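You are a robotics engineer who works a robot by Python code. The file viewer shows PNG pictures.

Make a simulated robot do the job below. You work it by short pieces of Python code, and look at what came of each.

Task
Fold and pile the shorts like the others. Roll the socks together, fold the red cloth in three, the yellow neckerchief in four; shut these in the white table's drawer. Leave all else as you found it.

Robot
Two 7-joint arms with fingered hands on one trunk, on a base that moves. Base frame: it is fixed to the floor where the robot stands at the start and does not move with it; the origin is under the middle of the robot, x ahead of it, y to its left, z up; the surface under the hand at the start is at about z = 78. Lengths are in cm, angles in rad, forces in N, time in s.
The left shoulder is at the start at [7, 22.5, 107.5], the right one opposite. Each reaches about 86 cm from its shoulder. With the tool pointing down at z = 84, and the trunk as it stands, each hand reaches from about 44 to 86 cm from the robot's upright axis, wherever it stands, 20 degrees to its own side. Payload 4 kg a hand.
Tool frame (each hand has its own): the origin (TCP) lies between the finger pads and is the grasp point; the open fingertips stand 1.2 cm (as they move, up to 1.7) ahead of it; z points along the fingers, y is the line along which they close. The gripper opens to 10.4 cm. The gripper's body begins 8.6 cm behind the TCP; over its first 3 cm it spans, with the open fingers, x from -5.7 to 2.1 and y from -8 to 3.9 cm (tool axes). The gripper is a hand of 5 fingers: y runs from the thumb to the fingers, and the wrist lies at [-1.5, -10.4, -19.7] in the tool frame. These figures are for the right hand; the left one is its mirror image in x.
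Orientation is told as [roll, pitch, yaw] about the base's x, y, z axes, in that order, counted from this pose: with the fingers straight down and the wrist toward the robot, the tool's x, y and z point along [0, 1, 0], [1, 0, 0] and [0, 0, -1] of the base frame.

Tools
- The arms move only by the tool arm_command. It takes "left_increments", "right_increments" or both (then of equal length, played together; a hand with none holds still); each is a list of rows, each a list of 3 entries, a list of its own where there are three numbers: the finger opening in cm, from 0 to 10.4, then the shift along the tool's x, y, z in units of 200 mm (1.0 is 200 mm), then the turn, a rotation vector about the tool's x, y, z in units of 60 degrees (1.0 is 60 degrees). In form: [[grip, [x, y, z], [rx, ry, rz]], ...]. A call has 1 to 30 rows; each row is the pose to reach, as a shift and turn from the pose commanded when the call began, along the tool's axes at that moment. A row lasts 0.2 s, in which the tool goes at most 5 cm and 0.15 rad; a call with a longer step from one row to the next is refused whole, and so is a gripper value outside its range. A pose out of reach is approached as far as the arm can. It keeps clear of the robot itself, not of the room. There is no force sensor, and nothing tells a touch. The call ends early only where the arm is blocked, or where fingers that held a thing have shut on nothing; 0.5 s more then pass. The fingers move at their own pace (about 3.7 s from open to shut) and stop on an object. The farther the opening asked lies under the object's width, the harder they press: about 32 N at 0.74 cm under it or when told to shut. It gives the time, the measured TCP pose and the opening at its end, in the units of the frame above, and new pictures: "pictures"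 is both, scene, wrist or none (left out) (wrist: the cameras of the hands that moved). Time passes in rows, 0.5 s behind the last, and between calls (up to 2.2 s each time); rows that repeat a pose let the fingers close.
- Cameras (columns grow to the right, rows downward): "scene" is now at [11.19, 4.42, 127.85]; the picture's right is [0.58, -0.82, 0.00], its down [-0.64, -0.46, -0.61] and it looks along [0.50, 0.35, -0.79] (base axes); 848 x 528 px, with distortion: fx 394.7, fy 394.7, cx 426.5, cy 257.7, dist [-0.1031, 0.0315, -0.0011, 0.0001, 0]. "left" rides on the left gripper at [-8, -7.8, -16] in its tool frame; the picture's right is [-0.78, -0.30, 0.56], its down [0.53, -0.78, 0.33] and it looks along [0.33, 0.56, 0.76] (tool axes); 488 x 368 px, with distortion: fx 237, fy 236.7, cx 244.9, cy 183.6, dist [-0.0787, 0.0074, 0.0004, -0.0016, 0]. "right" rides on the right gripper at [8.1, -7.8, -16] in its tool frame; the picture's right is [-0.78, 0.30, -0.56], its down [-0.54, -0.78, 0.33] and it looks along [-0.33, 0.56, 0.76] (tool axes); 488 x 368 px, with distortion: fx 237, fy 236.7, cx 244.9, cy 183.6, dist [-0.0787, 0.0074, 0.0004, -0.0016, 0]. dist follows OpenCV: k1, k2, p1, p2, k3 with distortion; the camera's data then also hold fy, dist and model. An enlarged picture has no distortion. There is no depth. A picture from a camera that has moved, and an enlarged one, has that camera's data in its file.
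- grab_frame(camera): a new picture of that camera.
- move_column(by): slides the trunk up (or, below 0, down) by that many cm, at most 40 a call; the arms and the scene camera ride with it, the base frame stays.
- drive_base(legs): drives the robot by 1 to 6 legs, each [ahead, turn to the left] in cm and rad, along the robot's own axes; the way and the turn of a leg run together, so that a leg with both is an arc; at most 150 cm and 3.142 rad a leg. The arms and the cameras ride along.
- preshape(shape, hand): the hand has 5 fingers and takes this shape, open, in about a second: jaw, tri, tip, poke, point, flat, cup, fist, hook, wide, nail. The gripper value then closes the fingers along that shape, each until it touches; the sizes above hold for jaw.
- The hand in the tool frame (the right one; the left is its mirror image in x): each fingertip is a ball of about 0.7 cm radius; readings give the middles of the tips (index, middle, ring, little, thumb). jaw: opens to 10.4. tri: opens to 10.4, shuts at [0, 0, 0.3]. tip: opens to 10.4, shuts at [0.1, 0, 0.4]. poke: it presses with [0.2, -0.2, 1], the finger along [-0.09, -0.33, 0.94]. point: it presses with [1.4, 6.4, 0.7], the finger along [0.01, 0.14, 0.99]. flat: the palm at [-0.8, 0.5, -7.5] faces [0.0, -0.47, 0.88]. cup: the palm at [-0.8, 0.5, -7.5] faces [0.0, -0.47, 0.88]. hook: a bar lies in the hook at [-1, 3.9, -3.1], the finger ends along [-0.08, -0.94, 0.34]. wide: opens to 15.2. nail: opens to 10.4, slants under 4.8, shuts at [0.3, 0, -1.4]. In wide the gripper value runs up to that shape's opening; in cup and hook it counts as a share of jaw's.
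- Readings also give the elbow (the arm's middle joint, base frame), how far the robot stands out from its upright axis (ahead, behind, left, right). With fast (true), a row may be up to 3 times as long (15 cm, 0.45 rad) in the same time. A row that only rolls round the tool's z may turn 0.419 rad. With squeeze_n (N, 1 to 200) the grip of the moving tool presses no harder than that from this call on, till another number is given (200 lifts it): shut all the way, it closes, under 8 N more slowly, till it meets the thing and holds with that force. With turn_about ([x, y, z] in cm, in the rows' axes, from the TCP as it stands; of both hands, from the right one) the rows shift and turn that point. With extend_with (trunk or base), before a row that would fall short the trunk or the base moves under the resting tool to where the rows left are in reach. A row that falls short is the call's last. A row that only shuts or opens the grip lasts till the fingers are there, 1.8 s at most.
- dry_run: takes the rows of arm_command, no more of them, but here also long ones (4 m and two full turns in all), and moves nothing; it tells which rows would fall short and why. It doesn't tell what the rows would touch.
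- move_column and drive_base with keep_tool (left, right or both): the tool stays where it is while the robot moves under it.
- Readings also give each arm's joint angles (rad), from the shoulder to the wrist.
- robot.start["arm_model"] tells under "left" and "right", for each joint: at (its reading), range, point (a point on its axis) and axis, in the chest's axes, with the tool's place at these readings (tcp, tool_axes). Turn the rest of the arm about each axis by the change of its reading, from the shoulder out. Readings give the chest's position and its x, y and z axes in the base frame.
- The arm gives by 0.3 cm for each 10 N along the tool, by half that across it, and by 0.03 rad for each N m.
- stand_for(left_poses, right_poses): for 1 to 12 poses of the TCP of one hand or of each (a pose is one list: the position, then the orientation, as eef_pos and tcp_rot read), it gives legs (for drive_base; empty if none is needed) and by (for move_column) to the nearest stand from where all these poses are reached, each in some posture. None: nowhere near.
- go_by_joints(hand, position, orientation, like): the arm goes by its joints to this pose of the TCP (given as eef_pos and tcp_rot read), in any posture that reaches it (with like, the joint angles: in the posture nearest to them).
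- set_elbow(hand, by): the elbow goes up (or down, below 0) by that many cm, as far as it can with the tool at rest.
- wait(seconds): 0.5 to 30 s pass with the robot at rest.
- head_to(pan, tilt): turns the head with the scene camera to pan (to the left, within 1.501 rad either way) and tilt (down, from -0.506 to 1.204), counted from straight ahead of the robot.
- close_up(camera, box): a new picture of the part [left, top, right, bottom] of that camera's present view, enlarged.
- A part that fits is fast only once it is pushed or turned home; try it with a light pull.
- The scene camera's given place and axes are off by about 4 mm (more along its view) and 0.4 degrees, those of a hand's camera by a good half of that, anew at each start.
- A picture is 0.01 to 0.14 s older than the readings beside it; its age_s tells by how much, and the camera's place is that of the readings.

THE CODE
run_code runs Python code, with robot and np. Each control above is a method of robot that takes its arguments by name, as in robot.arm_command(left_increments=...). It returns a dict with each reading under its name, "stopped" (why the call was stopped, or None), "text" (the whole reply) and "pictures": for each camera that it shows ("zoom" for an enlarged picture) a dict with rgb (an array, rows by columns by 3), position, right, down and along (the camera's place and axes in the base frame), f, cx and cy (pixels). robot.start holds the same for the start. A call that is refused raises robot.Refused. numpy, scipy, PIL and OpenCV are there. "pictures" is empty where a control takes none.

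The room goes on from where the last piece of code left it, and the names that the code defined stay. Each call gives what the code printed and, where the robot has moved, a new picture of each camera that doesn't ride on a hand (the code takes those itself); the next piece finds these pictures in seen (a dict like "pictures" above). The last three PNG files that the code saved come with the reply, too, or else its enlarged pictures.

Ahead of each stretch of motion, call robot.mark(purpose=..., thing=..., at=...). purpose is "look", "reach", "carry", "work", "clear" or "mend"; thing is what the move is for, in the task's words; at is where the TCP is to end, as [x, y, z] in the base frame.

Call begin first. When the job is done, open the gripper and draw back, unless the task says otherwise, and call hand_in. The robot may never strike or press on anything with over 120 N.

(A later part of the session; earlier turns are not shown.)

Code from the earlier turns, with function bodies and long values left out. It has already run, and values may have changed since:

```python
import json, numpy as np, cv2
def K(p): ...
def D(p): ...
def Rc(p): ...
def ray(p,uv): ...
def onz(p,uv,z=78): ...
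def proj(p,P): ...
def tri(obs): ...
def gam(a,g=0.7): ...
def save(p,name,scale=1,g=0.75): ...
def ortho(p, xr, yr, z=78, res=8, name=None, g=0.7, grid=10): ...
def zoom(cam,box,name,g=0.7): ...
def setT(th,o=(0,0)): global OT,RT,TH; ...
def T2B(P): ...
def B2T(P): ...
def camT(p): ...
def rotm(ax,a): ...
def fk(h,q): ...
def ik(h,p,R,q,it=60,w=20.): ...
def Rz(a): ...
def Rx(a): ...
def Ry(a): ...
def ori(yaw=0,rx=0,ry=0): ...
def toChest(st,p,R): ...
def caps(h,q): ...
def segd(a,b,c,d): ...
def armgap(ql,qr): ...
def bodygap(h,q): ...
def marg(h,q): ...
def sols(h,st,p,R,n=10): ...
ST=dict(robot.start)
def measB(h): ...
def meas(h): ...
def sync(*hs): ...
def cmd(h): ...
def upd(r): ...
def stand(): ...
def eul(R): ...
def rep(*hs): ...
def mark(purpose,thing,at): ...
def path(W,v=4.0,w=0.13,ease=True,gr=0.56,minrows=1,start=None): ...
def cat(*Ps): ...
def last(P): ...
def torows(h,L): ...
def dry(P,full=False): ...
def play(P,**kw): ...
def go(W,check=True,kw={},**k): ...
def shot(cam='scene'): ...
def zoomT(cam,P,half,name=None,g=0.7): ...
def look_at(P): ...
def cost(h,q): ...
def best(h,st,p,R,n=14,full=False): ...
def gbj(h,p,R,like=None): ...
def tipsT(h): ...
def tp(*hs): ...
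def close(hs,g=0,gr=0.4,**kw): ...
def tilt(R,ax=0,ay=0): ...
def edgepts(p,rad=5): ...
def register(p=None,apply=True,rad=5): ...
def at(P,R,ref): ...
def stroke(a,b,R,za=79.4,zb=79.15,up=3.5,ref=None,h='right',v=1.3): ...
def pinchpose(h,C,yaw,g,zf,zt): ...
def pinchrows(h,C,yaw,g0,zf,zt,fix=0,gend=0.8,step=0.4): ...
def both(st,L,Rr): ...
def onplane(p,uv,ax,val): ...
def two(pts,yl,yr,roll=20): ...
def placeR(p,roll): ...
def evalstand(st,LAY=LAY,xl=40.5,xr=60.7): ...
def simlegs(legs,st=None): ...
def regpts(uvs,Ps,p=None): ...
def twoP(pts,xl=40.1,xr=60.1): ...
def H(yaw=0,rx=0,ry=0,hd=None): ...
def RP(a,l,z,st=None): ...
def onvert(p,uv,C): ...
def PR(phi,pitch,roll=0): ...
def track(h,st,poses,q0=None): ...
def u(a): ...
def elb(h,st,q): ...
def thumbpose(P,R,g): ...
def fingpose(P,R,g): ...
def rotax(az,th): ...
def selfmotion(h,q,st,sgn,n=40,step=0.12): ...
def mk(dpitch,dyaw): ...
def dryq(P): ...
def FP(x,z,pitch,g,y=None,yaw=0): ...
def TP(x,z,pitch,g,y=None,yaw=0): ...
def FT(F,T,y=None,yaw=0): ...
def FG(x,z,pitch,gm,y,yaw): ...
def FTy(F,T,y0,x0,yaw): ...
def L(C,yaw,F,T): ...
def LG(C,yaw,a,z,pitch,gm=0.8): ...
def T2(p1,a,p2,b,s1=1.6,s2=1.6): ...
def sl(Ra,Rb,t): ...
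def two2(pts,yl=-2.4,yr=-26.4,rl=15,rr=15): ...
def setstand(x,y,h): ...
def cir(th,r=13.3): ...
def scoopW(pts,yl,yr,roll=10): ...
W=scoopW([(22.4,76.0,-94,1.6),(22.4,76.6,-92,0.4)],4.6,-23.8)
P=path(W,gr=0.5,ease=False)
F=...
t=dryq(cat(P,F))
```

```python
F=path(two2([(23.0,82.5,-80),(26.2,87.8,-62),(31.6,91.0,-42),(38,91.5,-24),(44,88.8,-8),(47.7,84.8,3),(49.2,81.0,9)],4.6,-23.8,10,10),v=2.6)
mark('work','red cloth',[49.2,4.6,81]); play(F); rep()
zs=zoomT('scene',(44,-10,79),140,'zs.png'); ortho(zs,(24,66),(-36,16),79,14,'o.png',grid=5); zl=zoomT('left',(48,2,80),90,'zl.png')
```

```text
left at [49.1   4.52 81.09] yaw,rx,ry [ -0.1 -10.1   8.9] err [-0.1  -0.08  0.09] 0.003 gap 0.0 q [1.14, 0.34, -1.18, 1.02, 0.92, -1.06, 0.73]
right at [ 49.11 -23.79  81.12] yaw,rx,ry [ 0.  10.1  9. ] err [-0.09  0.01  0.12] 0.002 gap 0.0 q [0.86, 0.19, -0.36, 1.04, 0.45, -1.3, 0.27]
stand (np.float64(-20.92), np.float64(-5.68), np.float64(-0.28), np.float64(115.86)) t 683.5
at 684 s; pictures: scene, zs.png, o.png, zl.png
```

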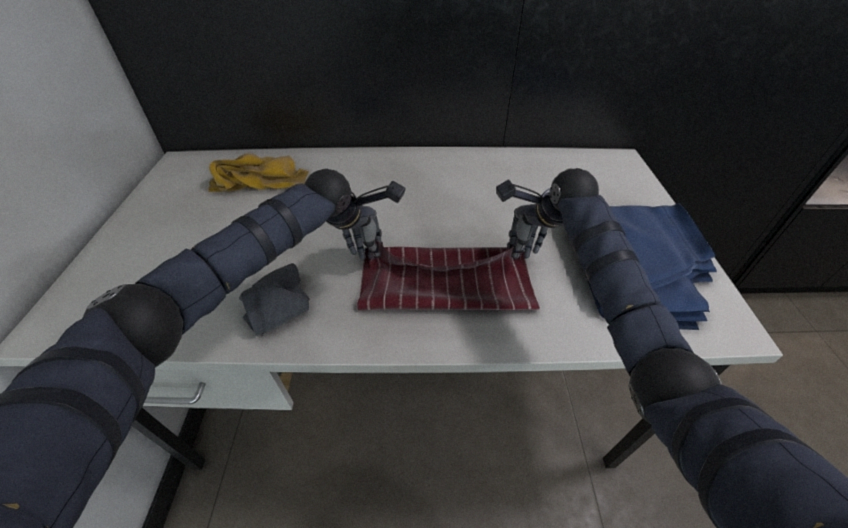

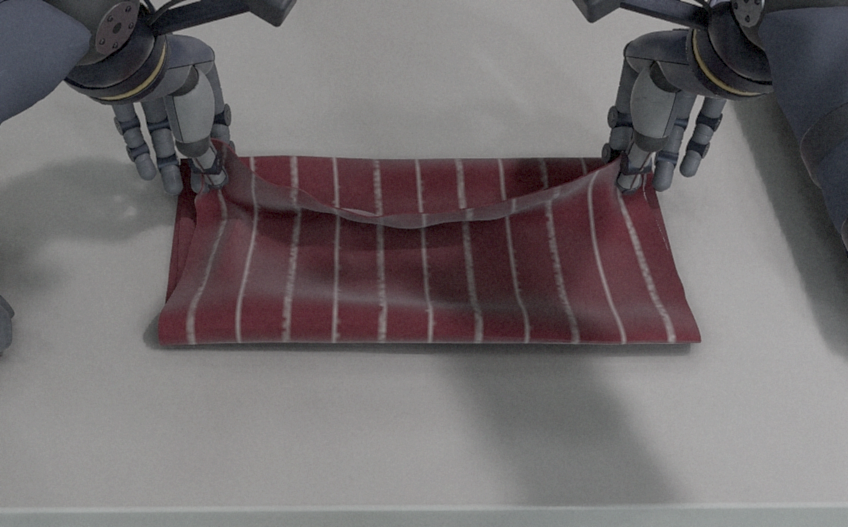

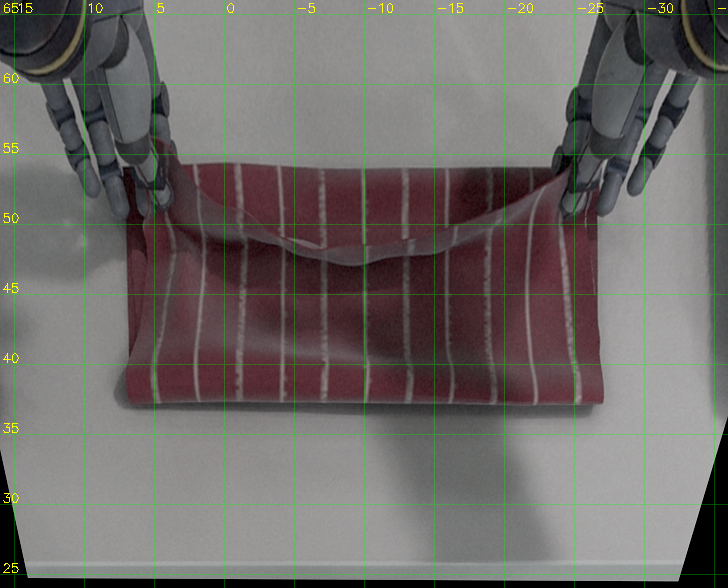

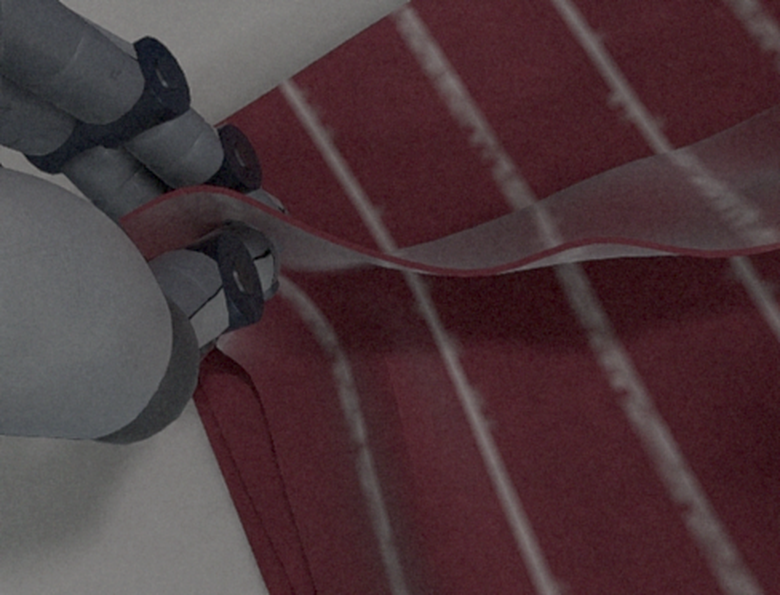

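```python
F=path(two2([(49.4,81.0,25)],5.4,-24.5,6,6),v=1.2,w=0.07); t=dryq(F); print(t)
mark('work','red cloth',[49.4,5.4,81])
if 'every row' in t: play(F)
rep()
zs=zoomT('scene',(44,-10,79),140,'zs.png'); zl=zoomT('left',(48,-3,80),130,'zl.png')
```

```text
every row is in reach
left at [49.26  5.34 81.14] yaw,rx,ry [ 0.1 -5.7 24.9] err [-0.14 -0.06  0.14] 0.005 gap 0.0 q [1.29, 0.05, -1.14, 0.39, 1.1, -1.23, 0.36]
right at [ 49.28 -24.47  81.17] yaw,rx,ry [-0.1  5.8 24.8] err [-0.12  0.03  0.17] 0.005 gap 0.0 q [1.17, 0.08, -0.4, 0.45, 0.46, -1.36, 0.14]
stand (np.float64(-20.92), np.float64(-5.68), np.float64(-0.28), np.float64(115.86)) t 685.4
at 686 s; pictures: scene, zs.png, zl.png
```

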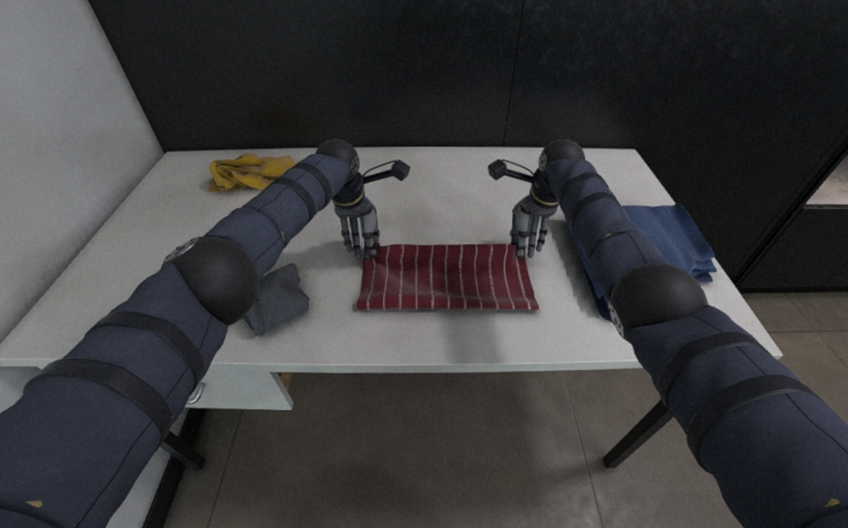

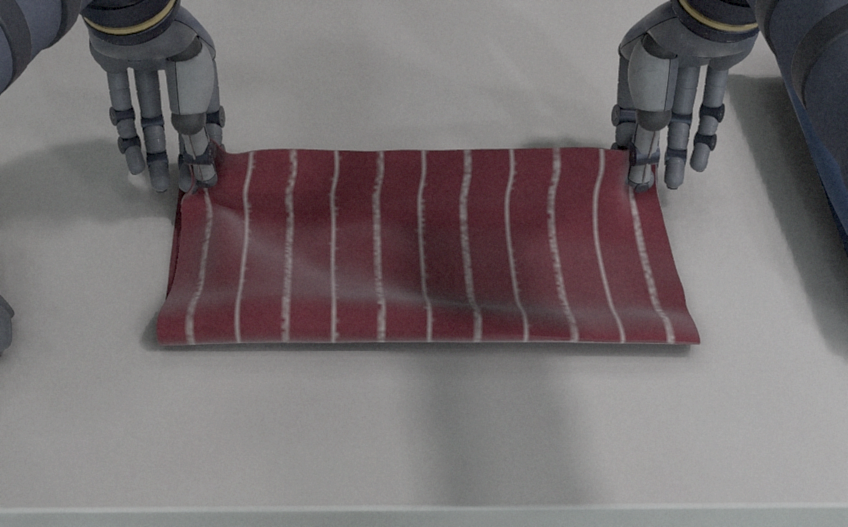

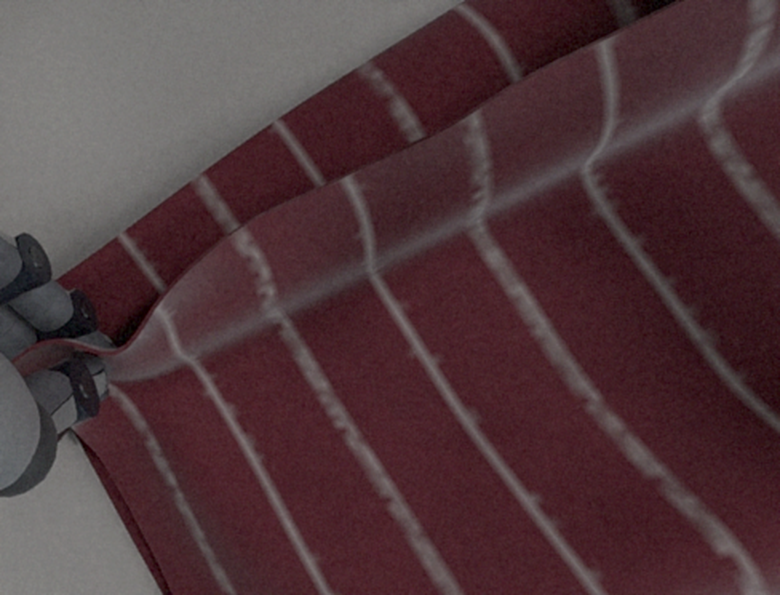

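```python
zy=zoomT('scene',(85,40,79),65,'zs.png'); ortho(zy,(70,100),(20,60),79,20,'o.png',grid=5)
print({k:v for k,v in ST.items() if 'stand' in k or 'out' in k or 'extent' in k or 'elbow' in k or 'column' in k})
```

```text
{'left_elbow': [27.0, 35.9, 107.6], 'right_elbow': [39.3, -9.1, 104.6], 'stands out': [78.0, 27.0, 31.0, 31.0], "left joints allow a turn about the tool's z of": [0.175, -0.175], "right joints allow a turn about the tool's z of": [0.349, -0.175]}
at 686 s; pictures: zs.png, o.png
```

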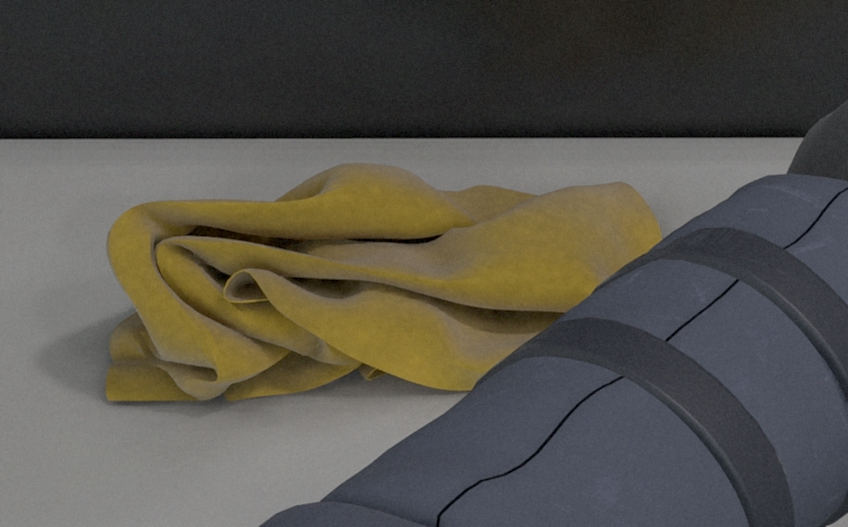

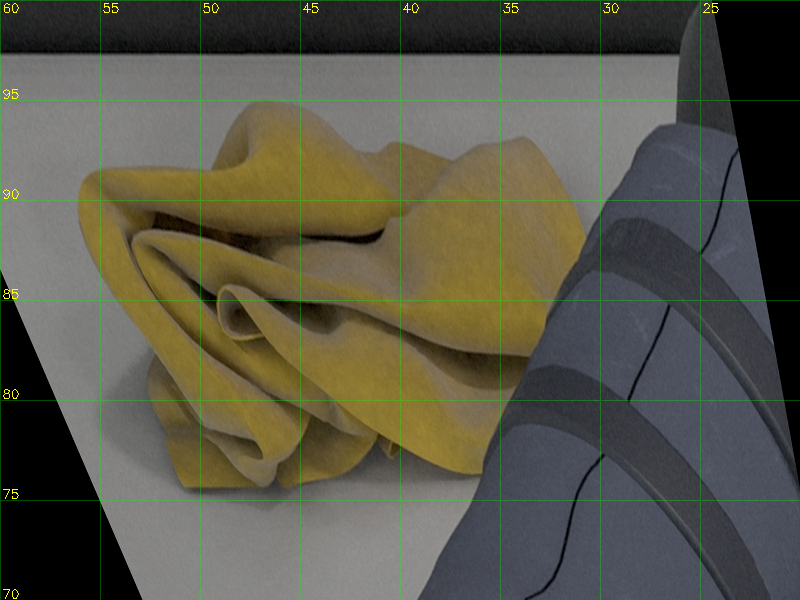

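```python
rep()
W={'left':[([49.5,5.6,81.1],ori(0,-6,24),2.2),([49.5,9.0,81.8],ori(0,-6,20),3.2),([47,12.5,88],ori(0,-6,5),4.5)],
   'right':[([49.5,-24.7,81.1],ori(0,6,24),2.2),([49.5,-28.1,81.8],ori(0,6,20),3.2),([47.5,-29,88],ori(15,4,5),4.5)]}
P=path(W,v=2.2); t=dryq(P); print(t)
if 'every row' in t:
    mark('clear','red cloth',[47,12.5,88]); play(P)
rep()
zs=zoomT('scene',(44,-10,79),140,'zs.png'); ortho(zs,(24,66),(-36,16),79,14,'o.png',grid=5);
```

```text
left at [49.26  5.34 81.14] yaw,rx,ry [ 0.1 -5.7 24.9] err [-0.14 -0.06  0.14] 0.005 gap 0.0 q [1.29, 0.05, -1.14, 0.39, 1.1, -1.23, 0.36]
right at [ 49.28 -24.47  81.17] yaw,rx,ry [-0.1  5.8 24.8] err [-0.12  0.03  0.17] 0.005 gap 0.0 q [1.17, 0.08, -0.4, 0.45, 0.46, -1.36, 0.14]
stand (np.float64(-20.92), np.float64(-5.68), np.float64(-0.28), np.float64(115.86)) t 685.4
every row is in reach
left at [46.84 12.55 88.14] yaw,rx,ry [ 0.2 -6.2  4.7] err [-0.16  0.05  0.14] 0.007 gap 4.45 q [1.18, 0.6, -1.16, 1.35, 0.93, -1.18, 0.76]
right at [ 47.31 -28.98  88.18] yaw,rx,ry [15.2  3.7  4.6] err [-0.19  0.02  0.18] 0.009 gap 4.45 q [0.85, 0.34, -0.3, 1.25, 0.61, -1.43, -0.04]
stand (np.float64(-20.94), np.float64(-5.65), np.float64(-0.28), np.float64(115.9)) t 689.3
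at 689 s; pictures: scene, zs.png, o.png
```

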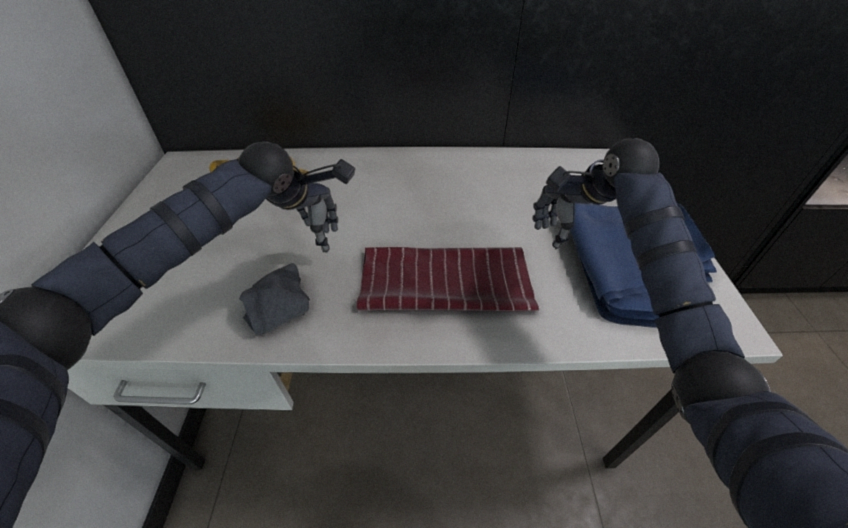

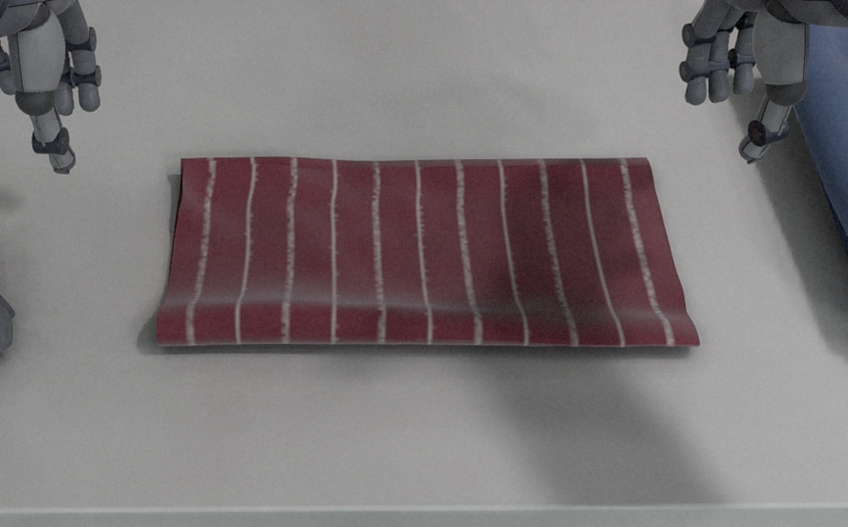

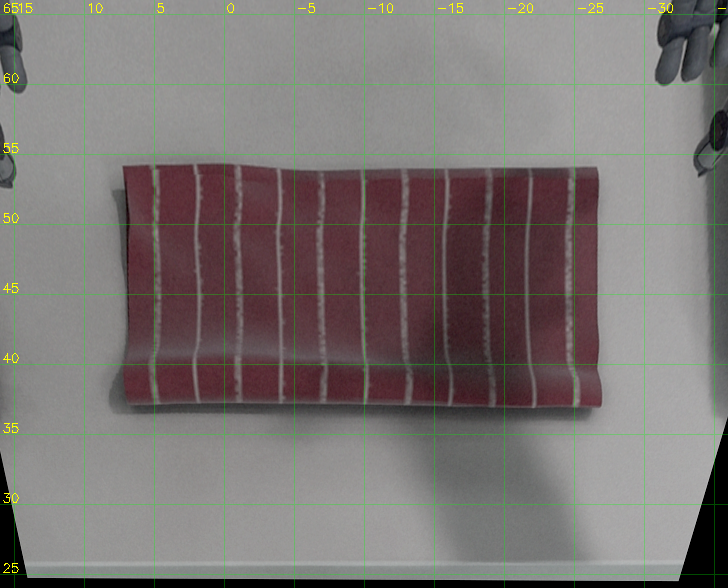

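```python
def prs(C,yaw,z=78.1,g=10.2,h='right'): return pinchpose(h,C,yaw,g,z,z)
p0=prs((44.4,-9.8),90)
P1=path({'right':[([46,-20,88],ori(50,2,2),7.5),(p0[0]+[0,-1,5],ori(85),10.0),(p0[0]+[0,0,1.2],p0[1],10.2)]},w=0.14)
P1b=path({'right':[p0]},v=0.7,start=last(P1))
P2=path({'right':[prs((42.6,-12.5),62),prs((40.3,-17),30),prs((38.8,-22),5),prs((38.3,-25.5),0)]},v=1.5,w=0.09,start=last(P1b))
t=dryq(cat(P1,P1b,P2)); print(t)
if 'every row' in t:
    mark('reach','red cloth',p0[0]); play(cat(P1,P1b)); rep('right'); print(tipsT('right').round(2))
    mark('carry','red cloth',P2['right'][-1][0]); play(P2); rep('right')
zs=zoomT('scene',(38,-22,79),140,'zs.png'); ortho(zs,(16,66),(-46,6),79,14,'o.png',grid=5); save(shot('left'),'l.png',1.6)
```

```text
every row is in reach
right at [44.28 -9.81 79.15] yaw,rx,ry [89.9  0.6  0.1] err [-0.12 -0.01  0.02] 0.004 gap 10.02 q [1.06, -0.0, -0.5, 0.55, 1.07, -1.4, -1.38]
stand (np.float64(-20.91), np.float64(-5.66), np.float64(-0.28), np.float64(115.9)) t 692.8
[[ 43.8   -4.41  78.83]
 [ 45.4   -3.94  78.87]
 [ 46.99  -4.03  79.17]
 [ 48.61  -4.17  81.03]
 [ 44.31 -15.75  78.79]]
right at [ 38.24 -25.55  79.24] yaw,rx,ry [ 0.2  0.  -0.7] err [-0.06 -0.05  0.11] 0.005 gap 9.87 q [0.42, 0.32, -0.36, 1.71, 0.22, -1.38, 0.38]
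stand (np.float64(-20.92), np.float64(-5.66), np.float64(-0.27), np.float64(115.94)) t 697.5
at 698 s; pictures: scene, zs.png, o.png, l.png
```

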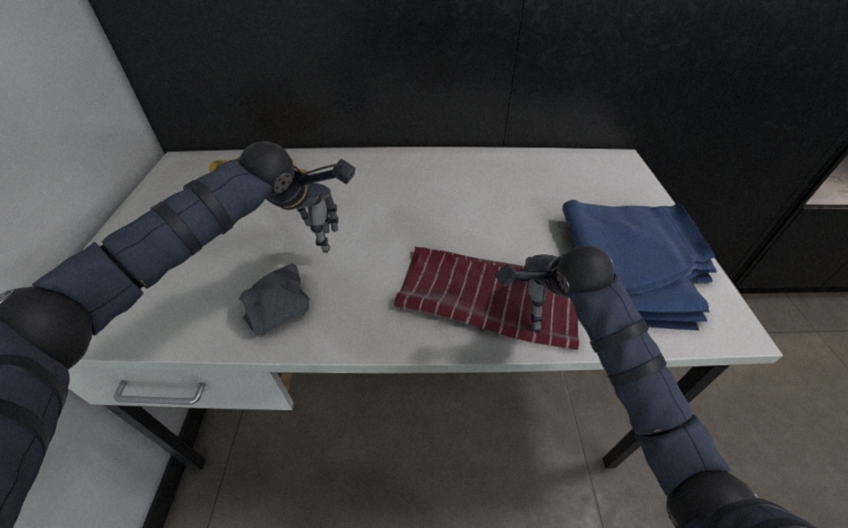

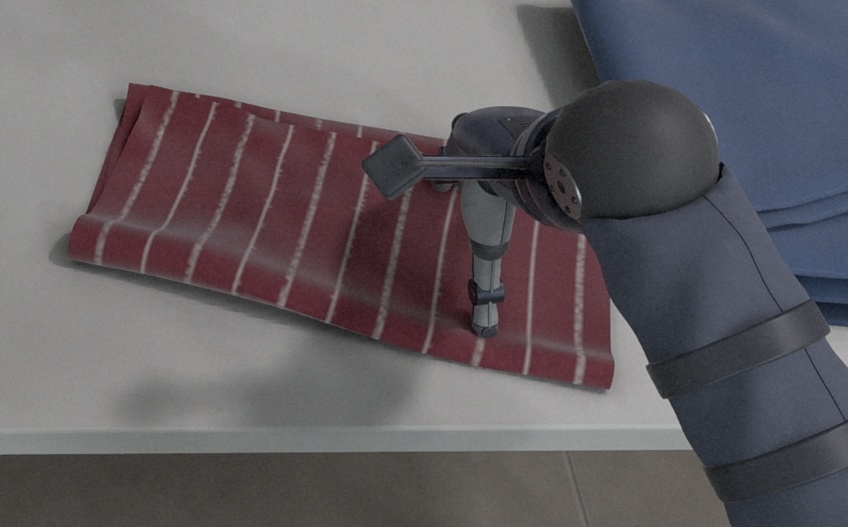

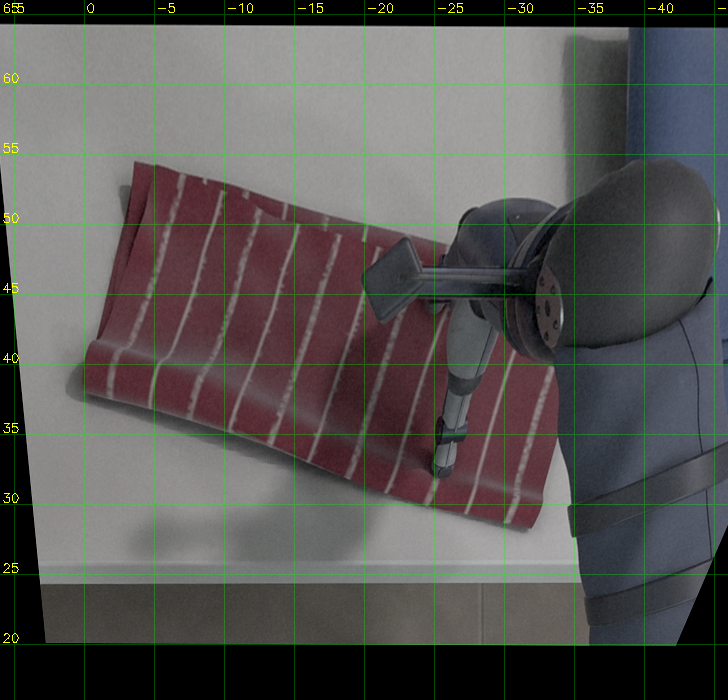

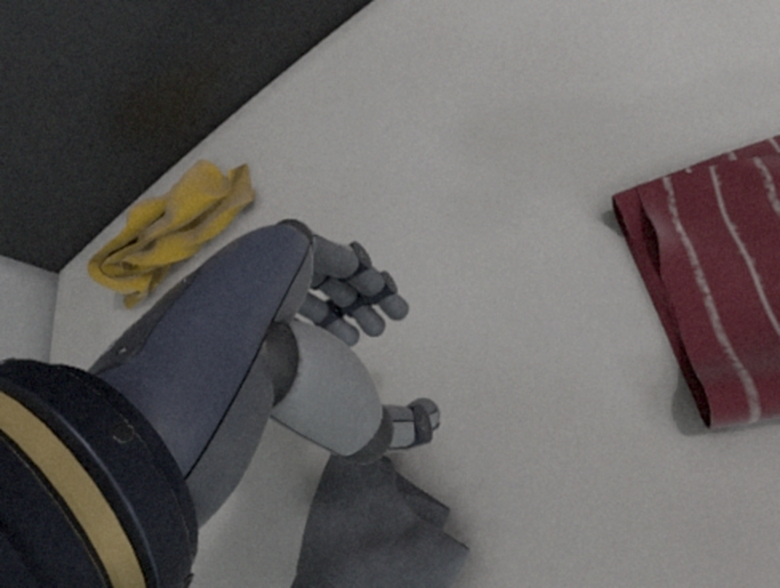

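```python
zp=77.8
p0=prs((41.0,-18.2),74,zp); pc,Rc0=cmd('right')
P1=path({'right':[(pc+[0,0.3,3.2],Rc0,10.2),(p0[0]+[-0.5,-1.5,4.0],ori(60),10.2),(p0[0]+[0,0,1.4],p0[1],10.2)]},w=0.14)
P1b=path({'right':[p0]},v=0.7,start=last(P1))
P2=path({'right':[prs((40.3,-18.8),52,zp),prs((39.5,-20.2),30,zp)]},v=1.5,w=0.09,start=last(P1b))
t=dryq(cat(P1,P1b,P2)); print(t)
if 'every row' in t:
    mark('mend','red cloth',p0[0]); play(cat(P1,P1b)); rep('right'); print(tipsT('right').round(2))
    mark('carry','red cloth',P2['right'][-1][0]); play(P2); rep('right'); print(tipsT('right').round(2))
zs=zoomT('scene',(38,-22,79),140,'zs.png'); ortho(zs,(16,66),(-46,6),79,14,'o.png',grid=5);
```

```text
every row is in reach
right at [ 40.92 -18.19  79.08] yaw,rx,ry [73.9  0.7 -0.6] err [-0.08  0.01  0.25] 0.009 gap 9.83 q [0.78, 0.3, -0.5, 1.14, 1.1, -1.38, -0.99]
stand (np.float64(-20.95), np.float64(-5.67), np.float64(-0.28), np.float64(115.94)) t 702.0
[[ 41.93 -12.66  78.73]
 [ 43.6  -12.85  78.83]
 [ 45.1  -13.37  79.15]
 [ 46.61 -13.95  81.02]
 [ 39.34 -23.83  78.88]]
right at [ 39.45 -20.15  79.09] yaw,rx,ry [30.2  0.3 -0.5] err [-0.05  0.05  0.26] 0.005 gap 9.32 q [0.54, 0.33, -0.43, 1.56, 0.59, -1.26, -0.1]
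stand (np.float64(-20.96), np.float64(-5.65), np.float64(-0.28), np.float64(115.94)) t 704.6
[[ 44.05 -16.76  78.82]
 [ 44.93 -18.13  78.77]
 [ 45.81 -19.56  79.12]
 [ 46.5  -21.03  80.98]
 [ 34.5  -23.13  78.86]]
at 705 s; pictures: scene, zs.png, o.png
```

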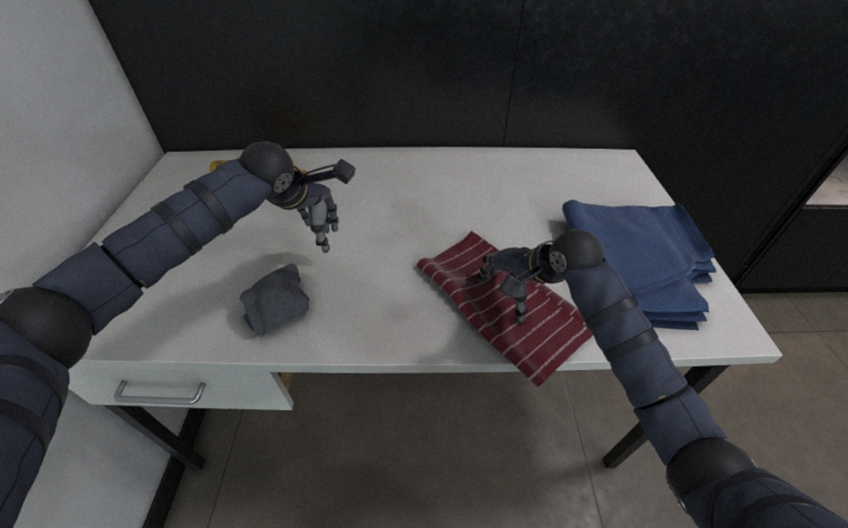

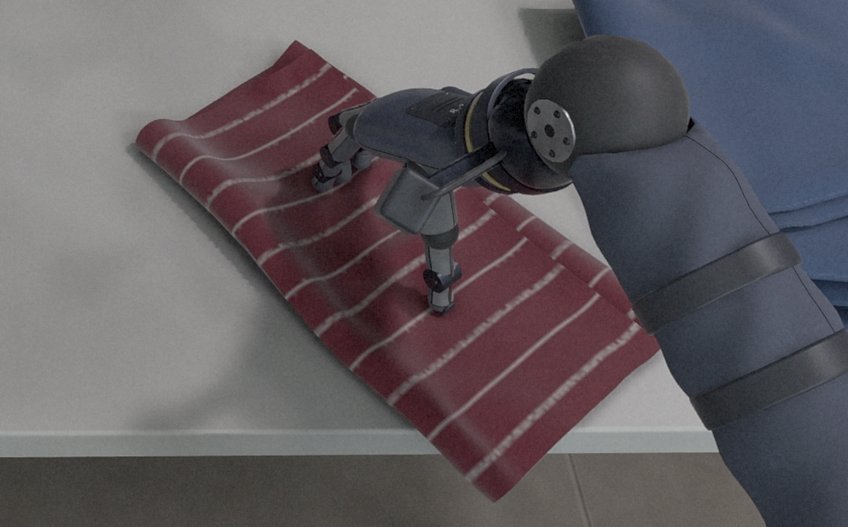

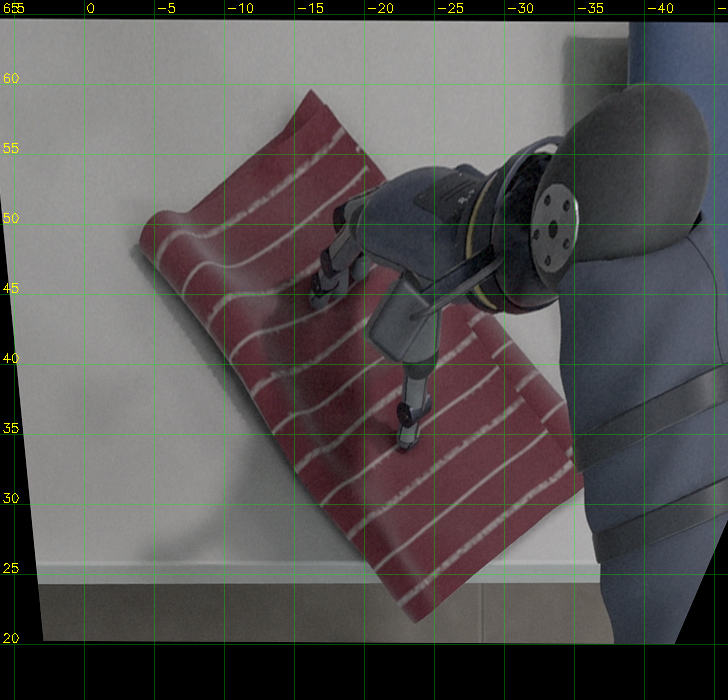

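```python
P2=path({'right':[prs((38.6,-22.5),12,zp),prs((37.7,-25.3),-6,zp)]},v=1.5,w=0.09)
pe=P2['right'][-1]
P3=path({'right':[(pe[0]+[0,0,3],pe[1],10.2),(pe[0]+[2,3,13],ori(10,5,-10),7)]},start=last(P2))
mark('carry','red cloth',pe[0]); play(P2)
mark('clear','red cloth',P3['right'][-1][0]); play(P3); rep('right')
zs=zoomT('scene',(38,-22,79),140,'zs.png'); ortho(zs,(16,66),(-46,6),79,14,'o.png',grid=5); save(shot('right'),'r.png',1.6)
```

```text
right at [ 39.62 -22.33  91.94] yaw,rx,ry [  9.9   5.  -10. ] err [-0.08 -0.03  0.11] 0.001 gap 6.01 q [0.55, 0.3, -0.28, 1.88, 0.37, -1.48, 0.25]
stand (np.float64(-20.91), np.float64(-5.68), np.float64(-0.27), np.float64(115.94)) t 709.8
at 710 s; pictures: scene, zs.png, o.png, r.png
```

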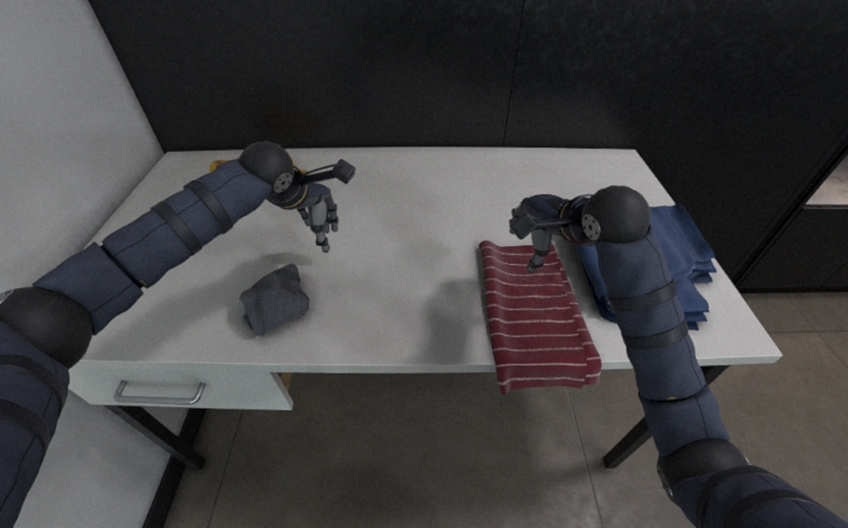

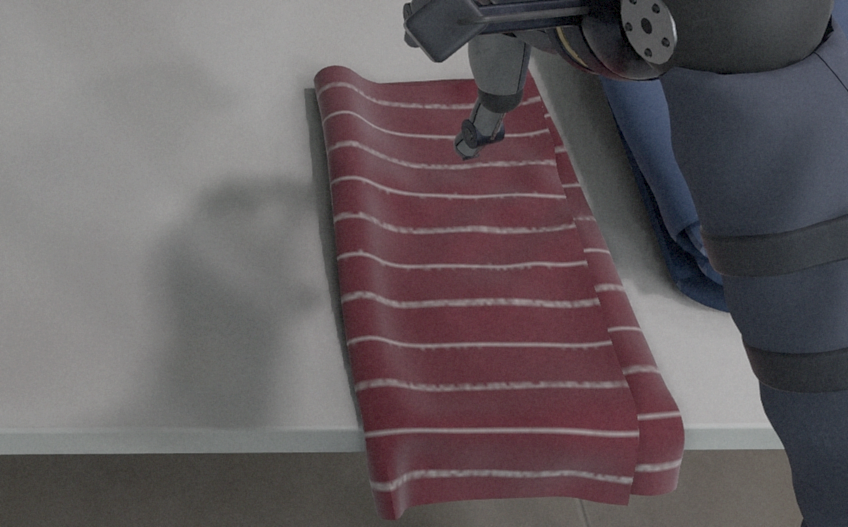

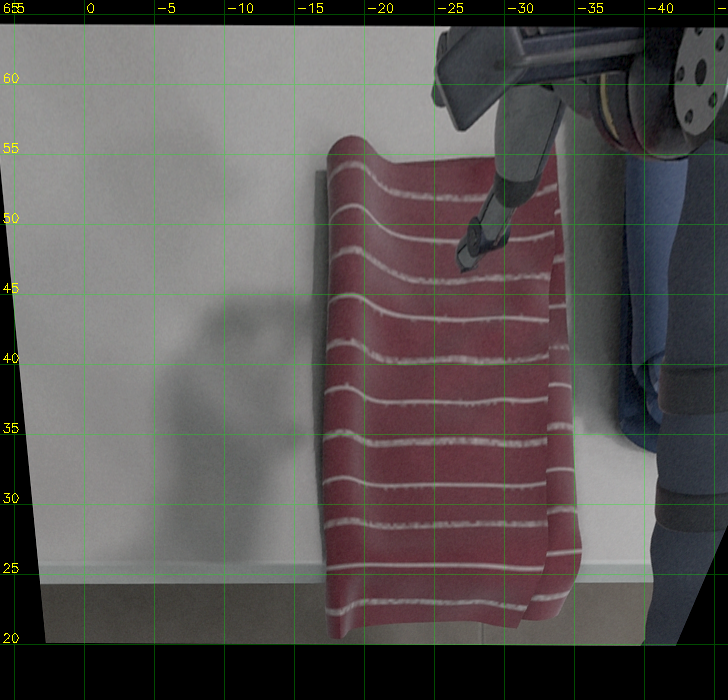

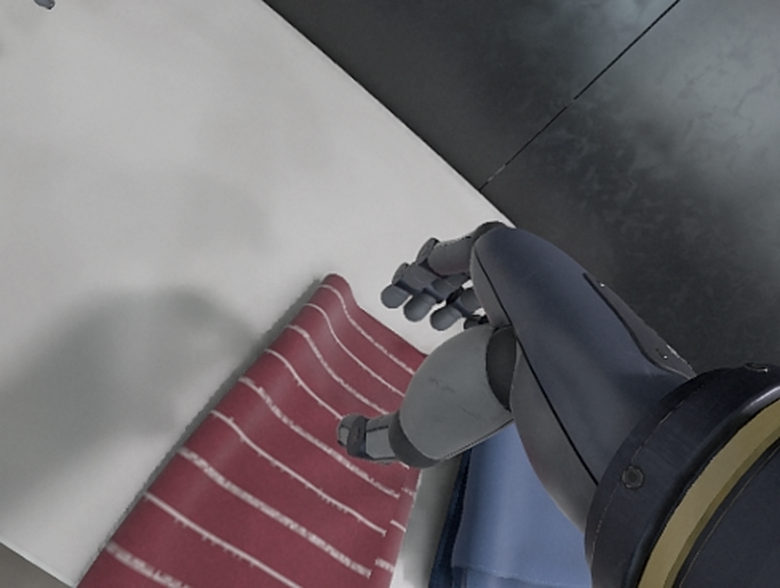

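```python
zl=zoomT('left',(84,36,79),45,'zl.png'); zr=zoomT('right',(84,33,79),45,'zr.png'); zy=zoomT('scene',(84,32,79),60,'zs.png')
```

```text
at 710 s; pictures: zl.png, zr.png, zs.png
```

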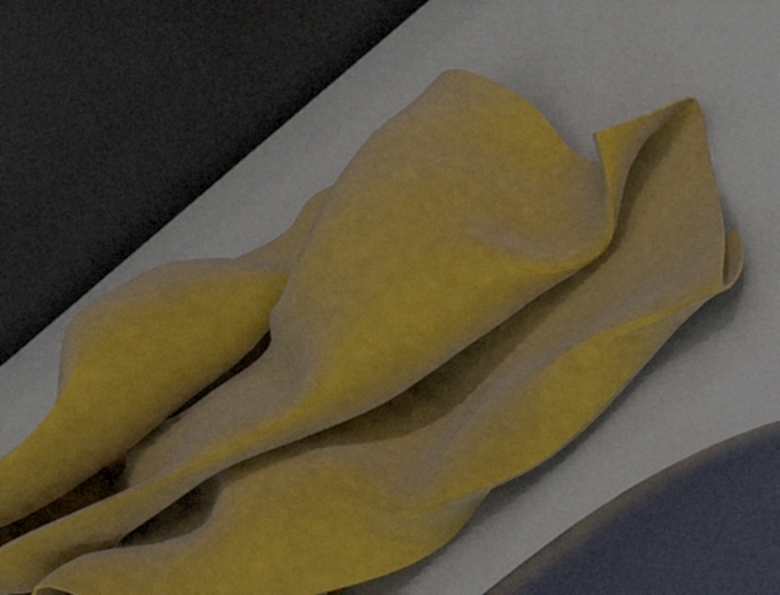

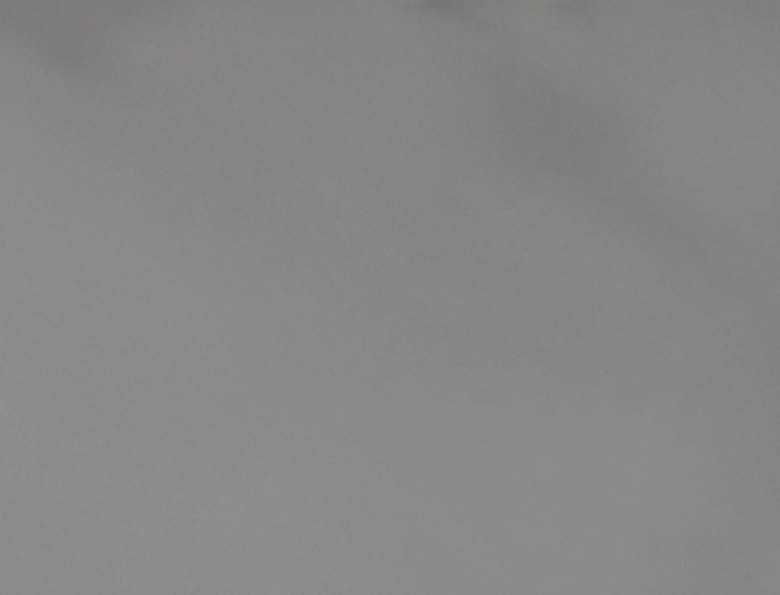

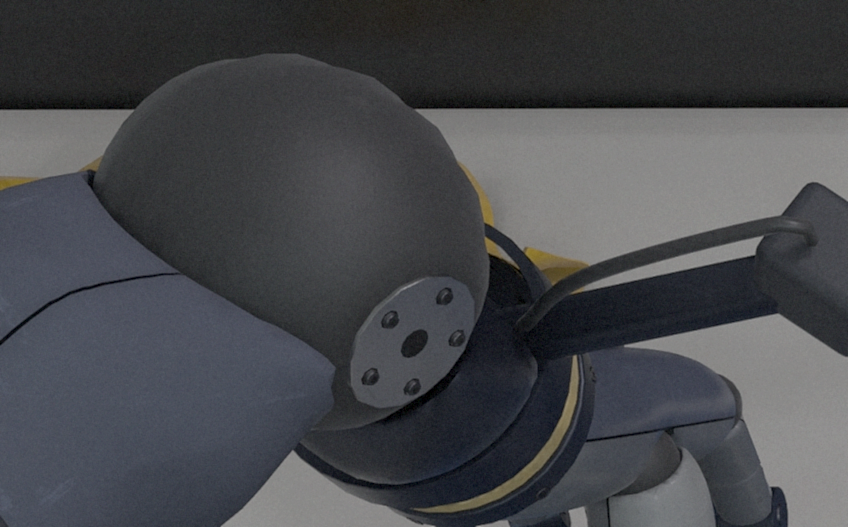

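```python
mark('reach','yellow neckerchief',[80,27,80])
upd(robot.drive_base(legs=[[20,0]])); sync()
raw=robot.grab_frame(camera='scene')['pictures']['scene']; register(camT(raw),rad=2,apply=False)
rep()
zl=zoomT('left',(82,30,79),70,'zl.png'); save(shot('left'),'l.png',1.6); zy=zoomT('scene',(84,36,79),75,'zs.png')
```

```text
reg dX,dY,deg [ 0.32 -0.12] -0.1 {'near': (37, -0.03), 'far': (46, 0.0), 'right': (30, -0.02), 'left': (13, -0.01)}
left at [66.98 12.35 88.03] yaw,rx,ry [ 0.  -6.2  4.9] err [0. 0. 0.] 0.0 gap 4.45 q [1.18, 0.6, -1.16, 1.35, 0.93, -1.18, 0.75]
right at [ 59.74 -22.46  91.85] yaw,rx,ry [ 9.9  5.  -9.9] err [0. 0. 0.] 0.0 gap 6.83 q [0.55, 0.3, -0.28, 1.88, 0.36, -1.48, 0.25]
stand (np.float64(-0.77), np.float64(-5.86), np.float64(-0.24), np.float64(115.93)) t 711.9
at 712 s; pictures: scene, zl.png, l.png, zs.png
```

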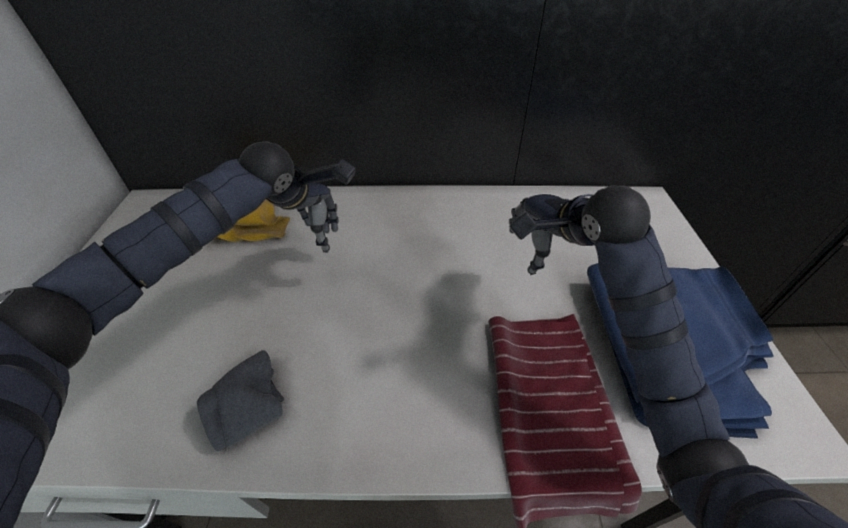

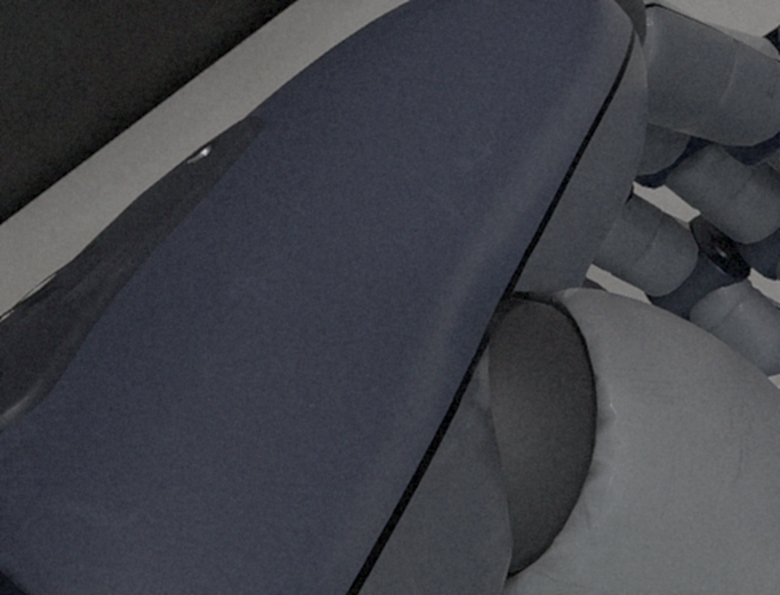

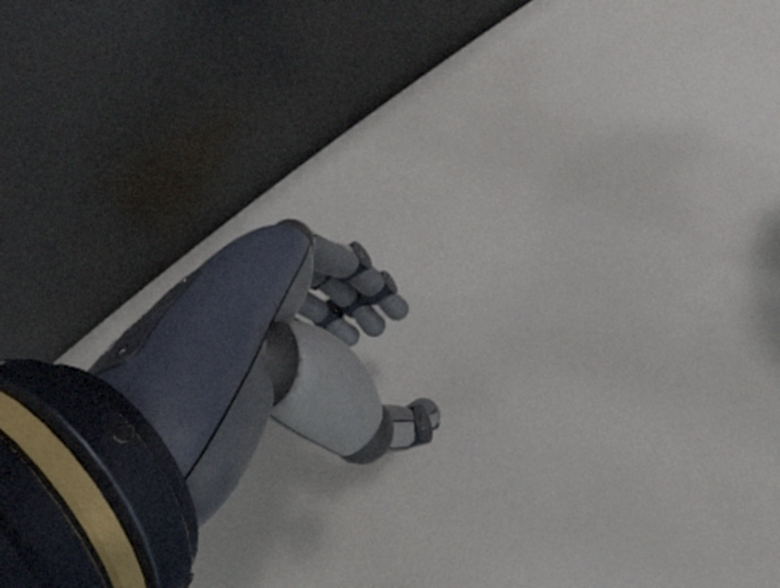

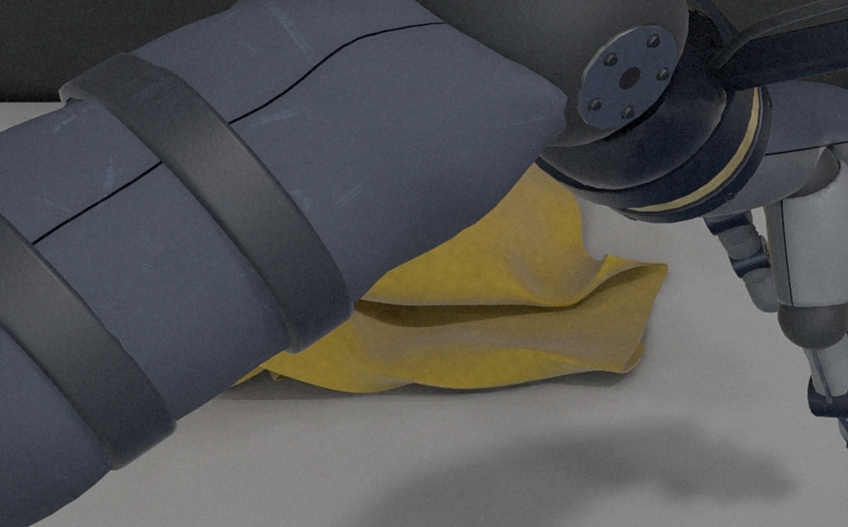

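```python
register(camT(raw),rad=2)
P=path({'left':[([73,22,88.5],ori(0,-4,-10),5),([78,29,87],ori(0,0,-22),5.5)]}); t=dryq(P); print(t)
if 'every row' in t: mark('reach','yellow neckerchief',[78,29,87]); play(P)
rep('left')
zl=zoomT('left',(82,28,79),70,'zl.png'); l1=shot('left'); save(l1,'l.png',1.6); zy2=zoomT('scene',(84,36,79),75,'zs.png')
```

```text
reg dX,dY,deg [ 0.32 -0.12] -0.1 {'near': (37, -0.03), 'far': (46, 0.0), 'right': (30, -0.02), 'left': (13, -0.01)}
every row is in reach
left at [77.85 29.03 87.06] yaw,rx,ry [ -0.1   0.1 -22.1] err [-0.15  0.03  0.06] 0.003 gap 5.38 q [1.09, 0.7, -1.1, 1.02, 0.75, -0.52, 0.52]
stand (np.float64(-0.57), np.float64(-5.97), np.float64(-0.34), np.float64(115.86)) t 714.0
at 714 s; pictures: scene, zl.png, l.png, zs.png
```

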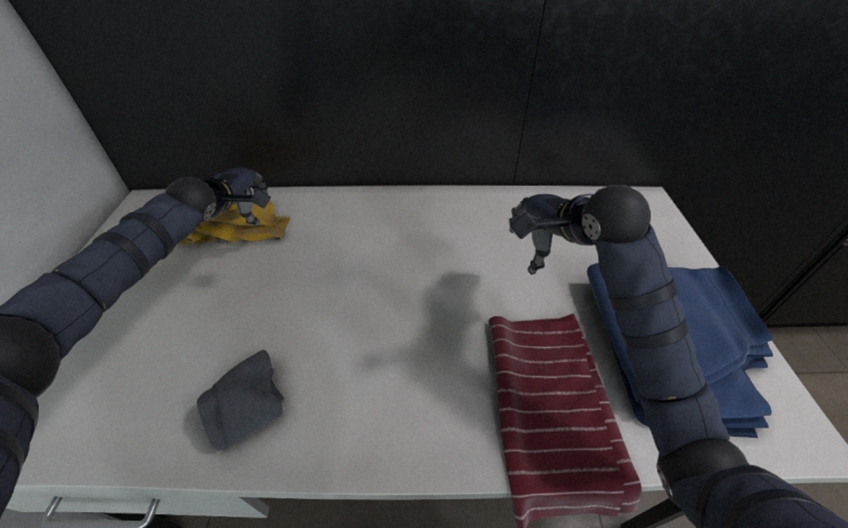

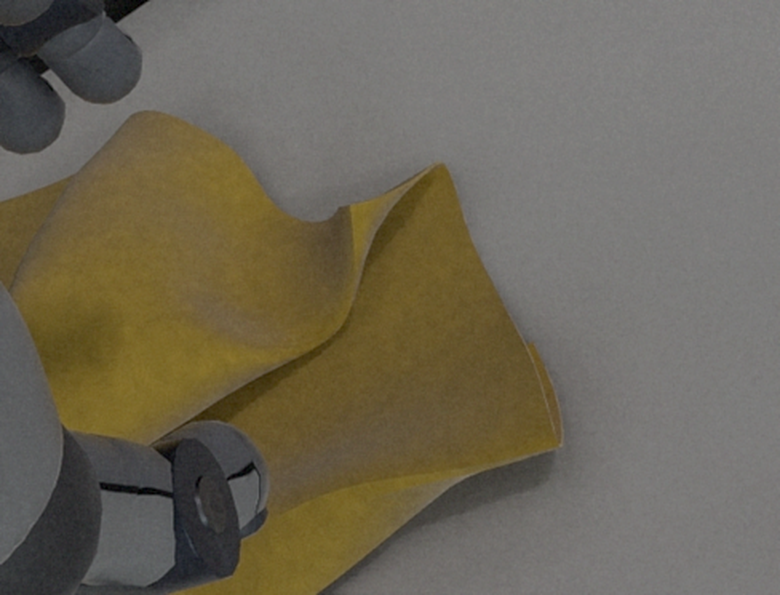

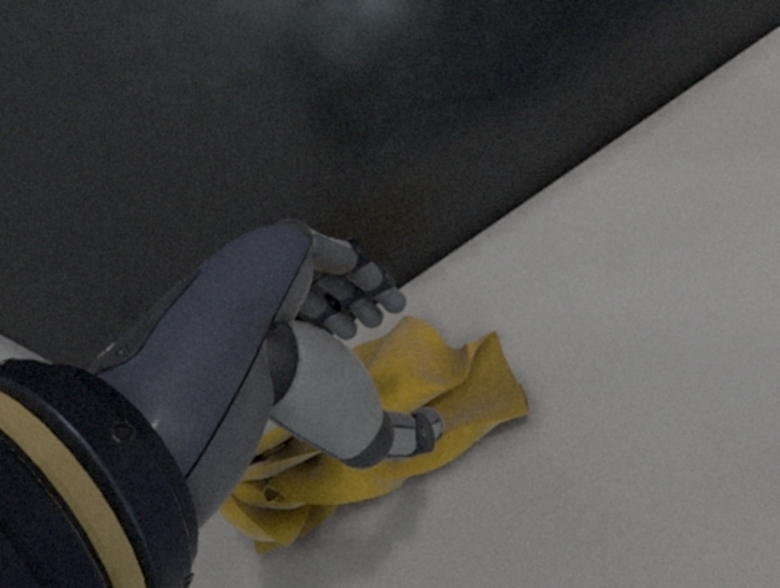

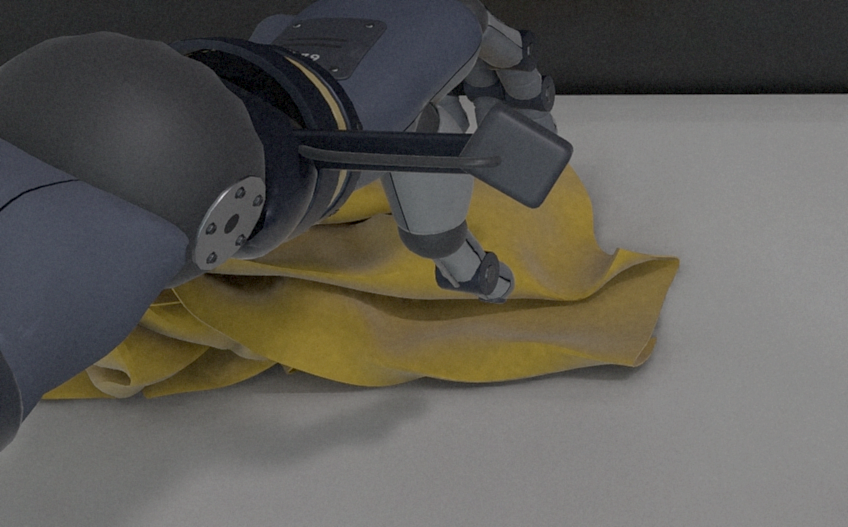

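```python
for nm,a,b in [('fold end',(560,443),(632,365)),('corner',(530,342),(655,337)),('tip',(440,165),(679,259)),('peak',(345,207),(617,249)),('fold 3cm',(470,473),(590,364))]:
    print(nm,T2(zl,a,zy2,b,1.6,1))
zz=zoomT('left',(79,27,79),35,'zl.png'); ortho(l1,(72,96),(20,44),79,25,'o.png',grid=2);
```

```text
fold end (array([76.74, 25.55, 79.99]), [0.04, 0.04])
corner (array([79.31, 25.48, 79.22]), [0.1, 0.1])
tip (array([84.4 , 25.73, 79.2 ]), [0.19, 0.19])
peak (array([82.13, 27.17, 81.69]), [0.12, 0.12])
fold 3cm (array([76.93, 27.24, 79.94]), [0.06, 0.06])
at 714 s; pictures: zl.png, o.png
```

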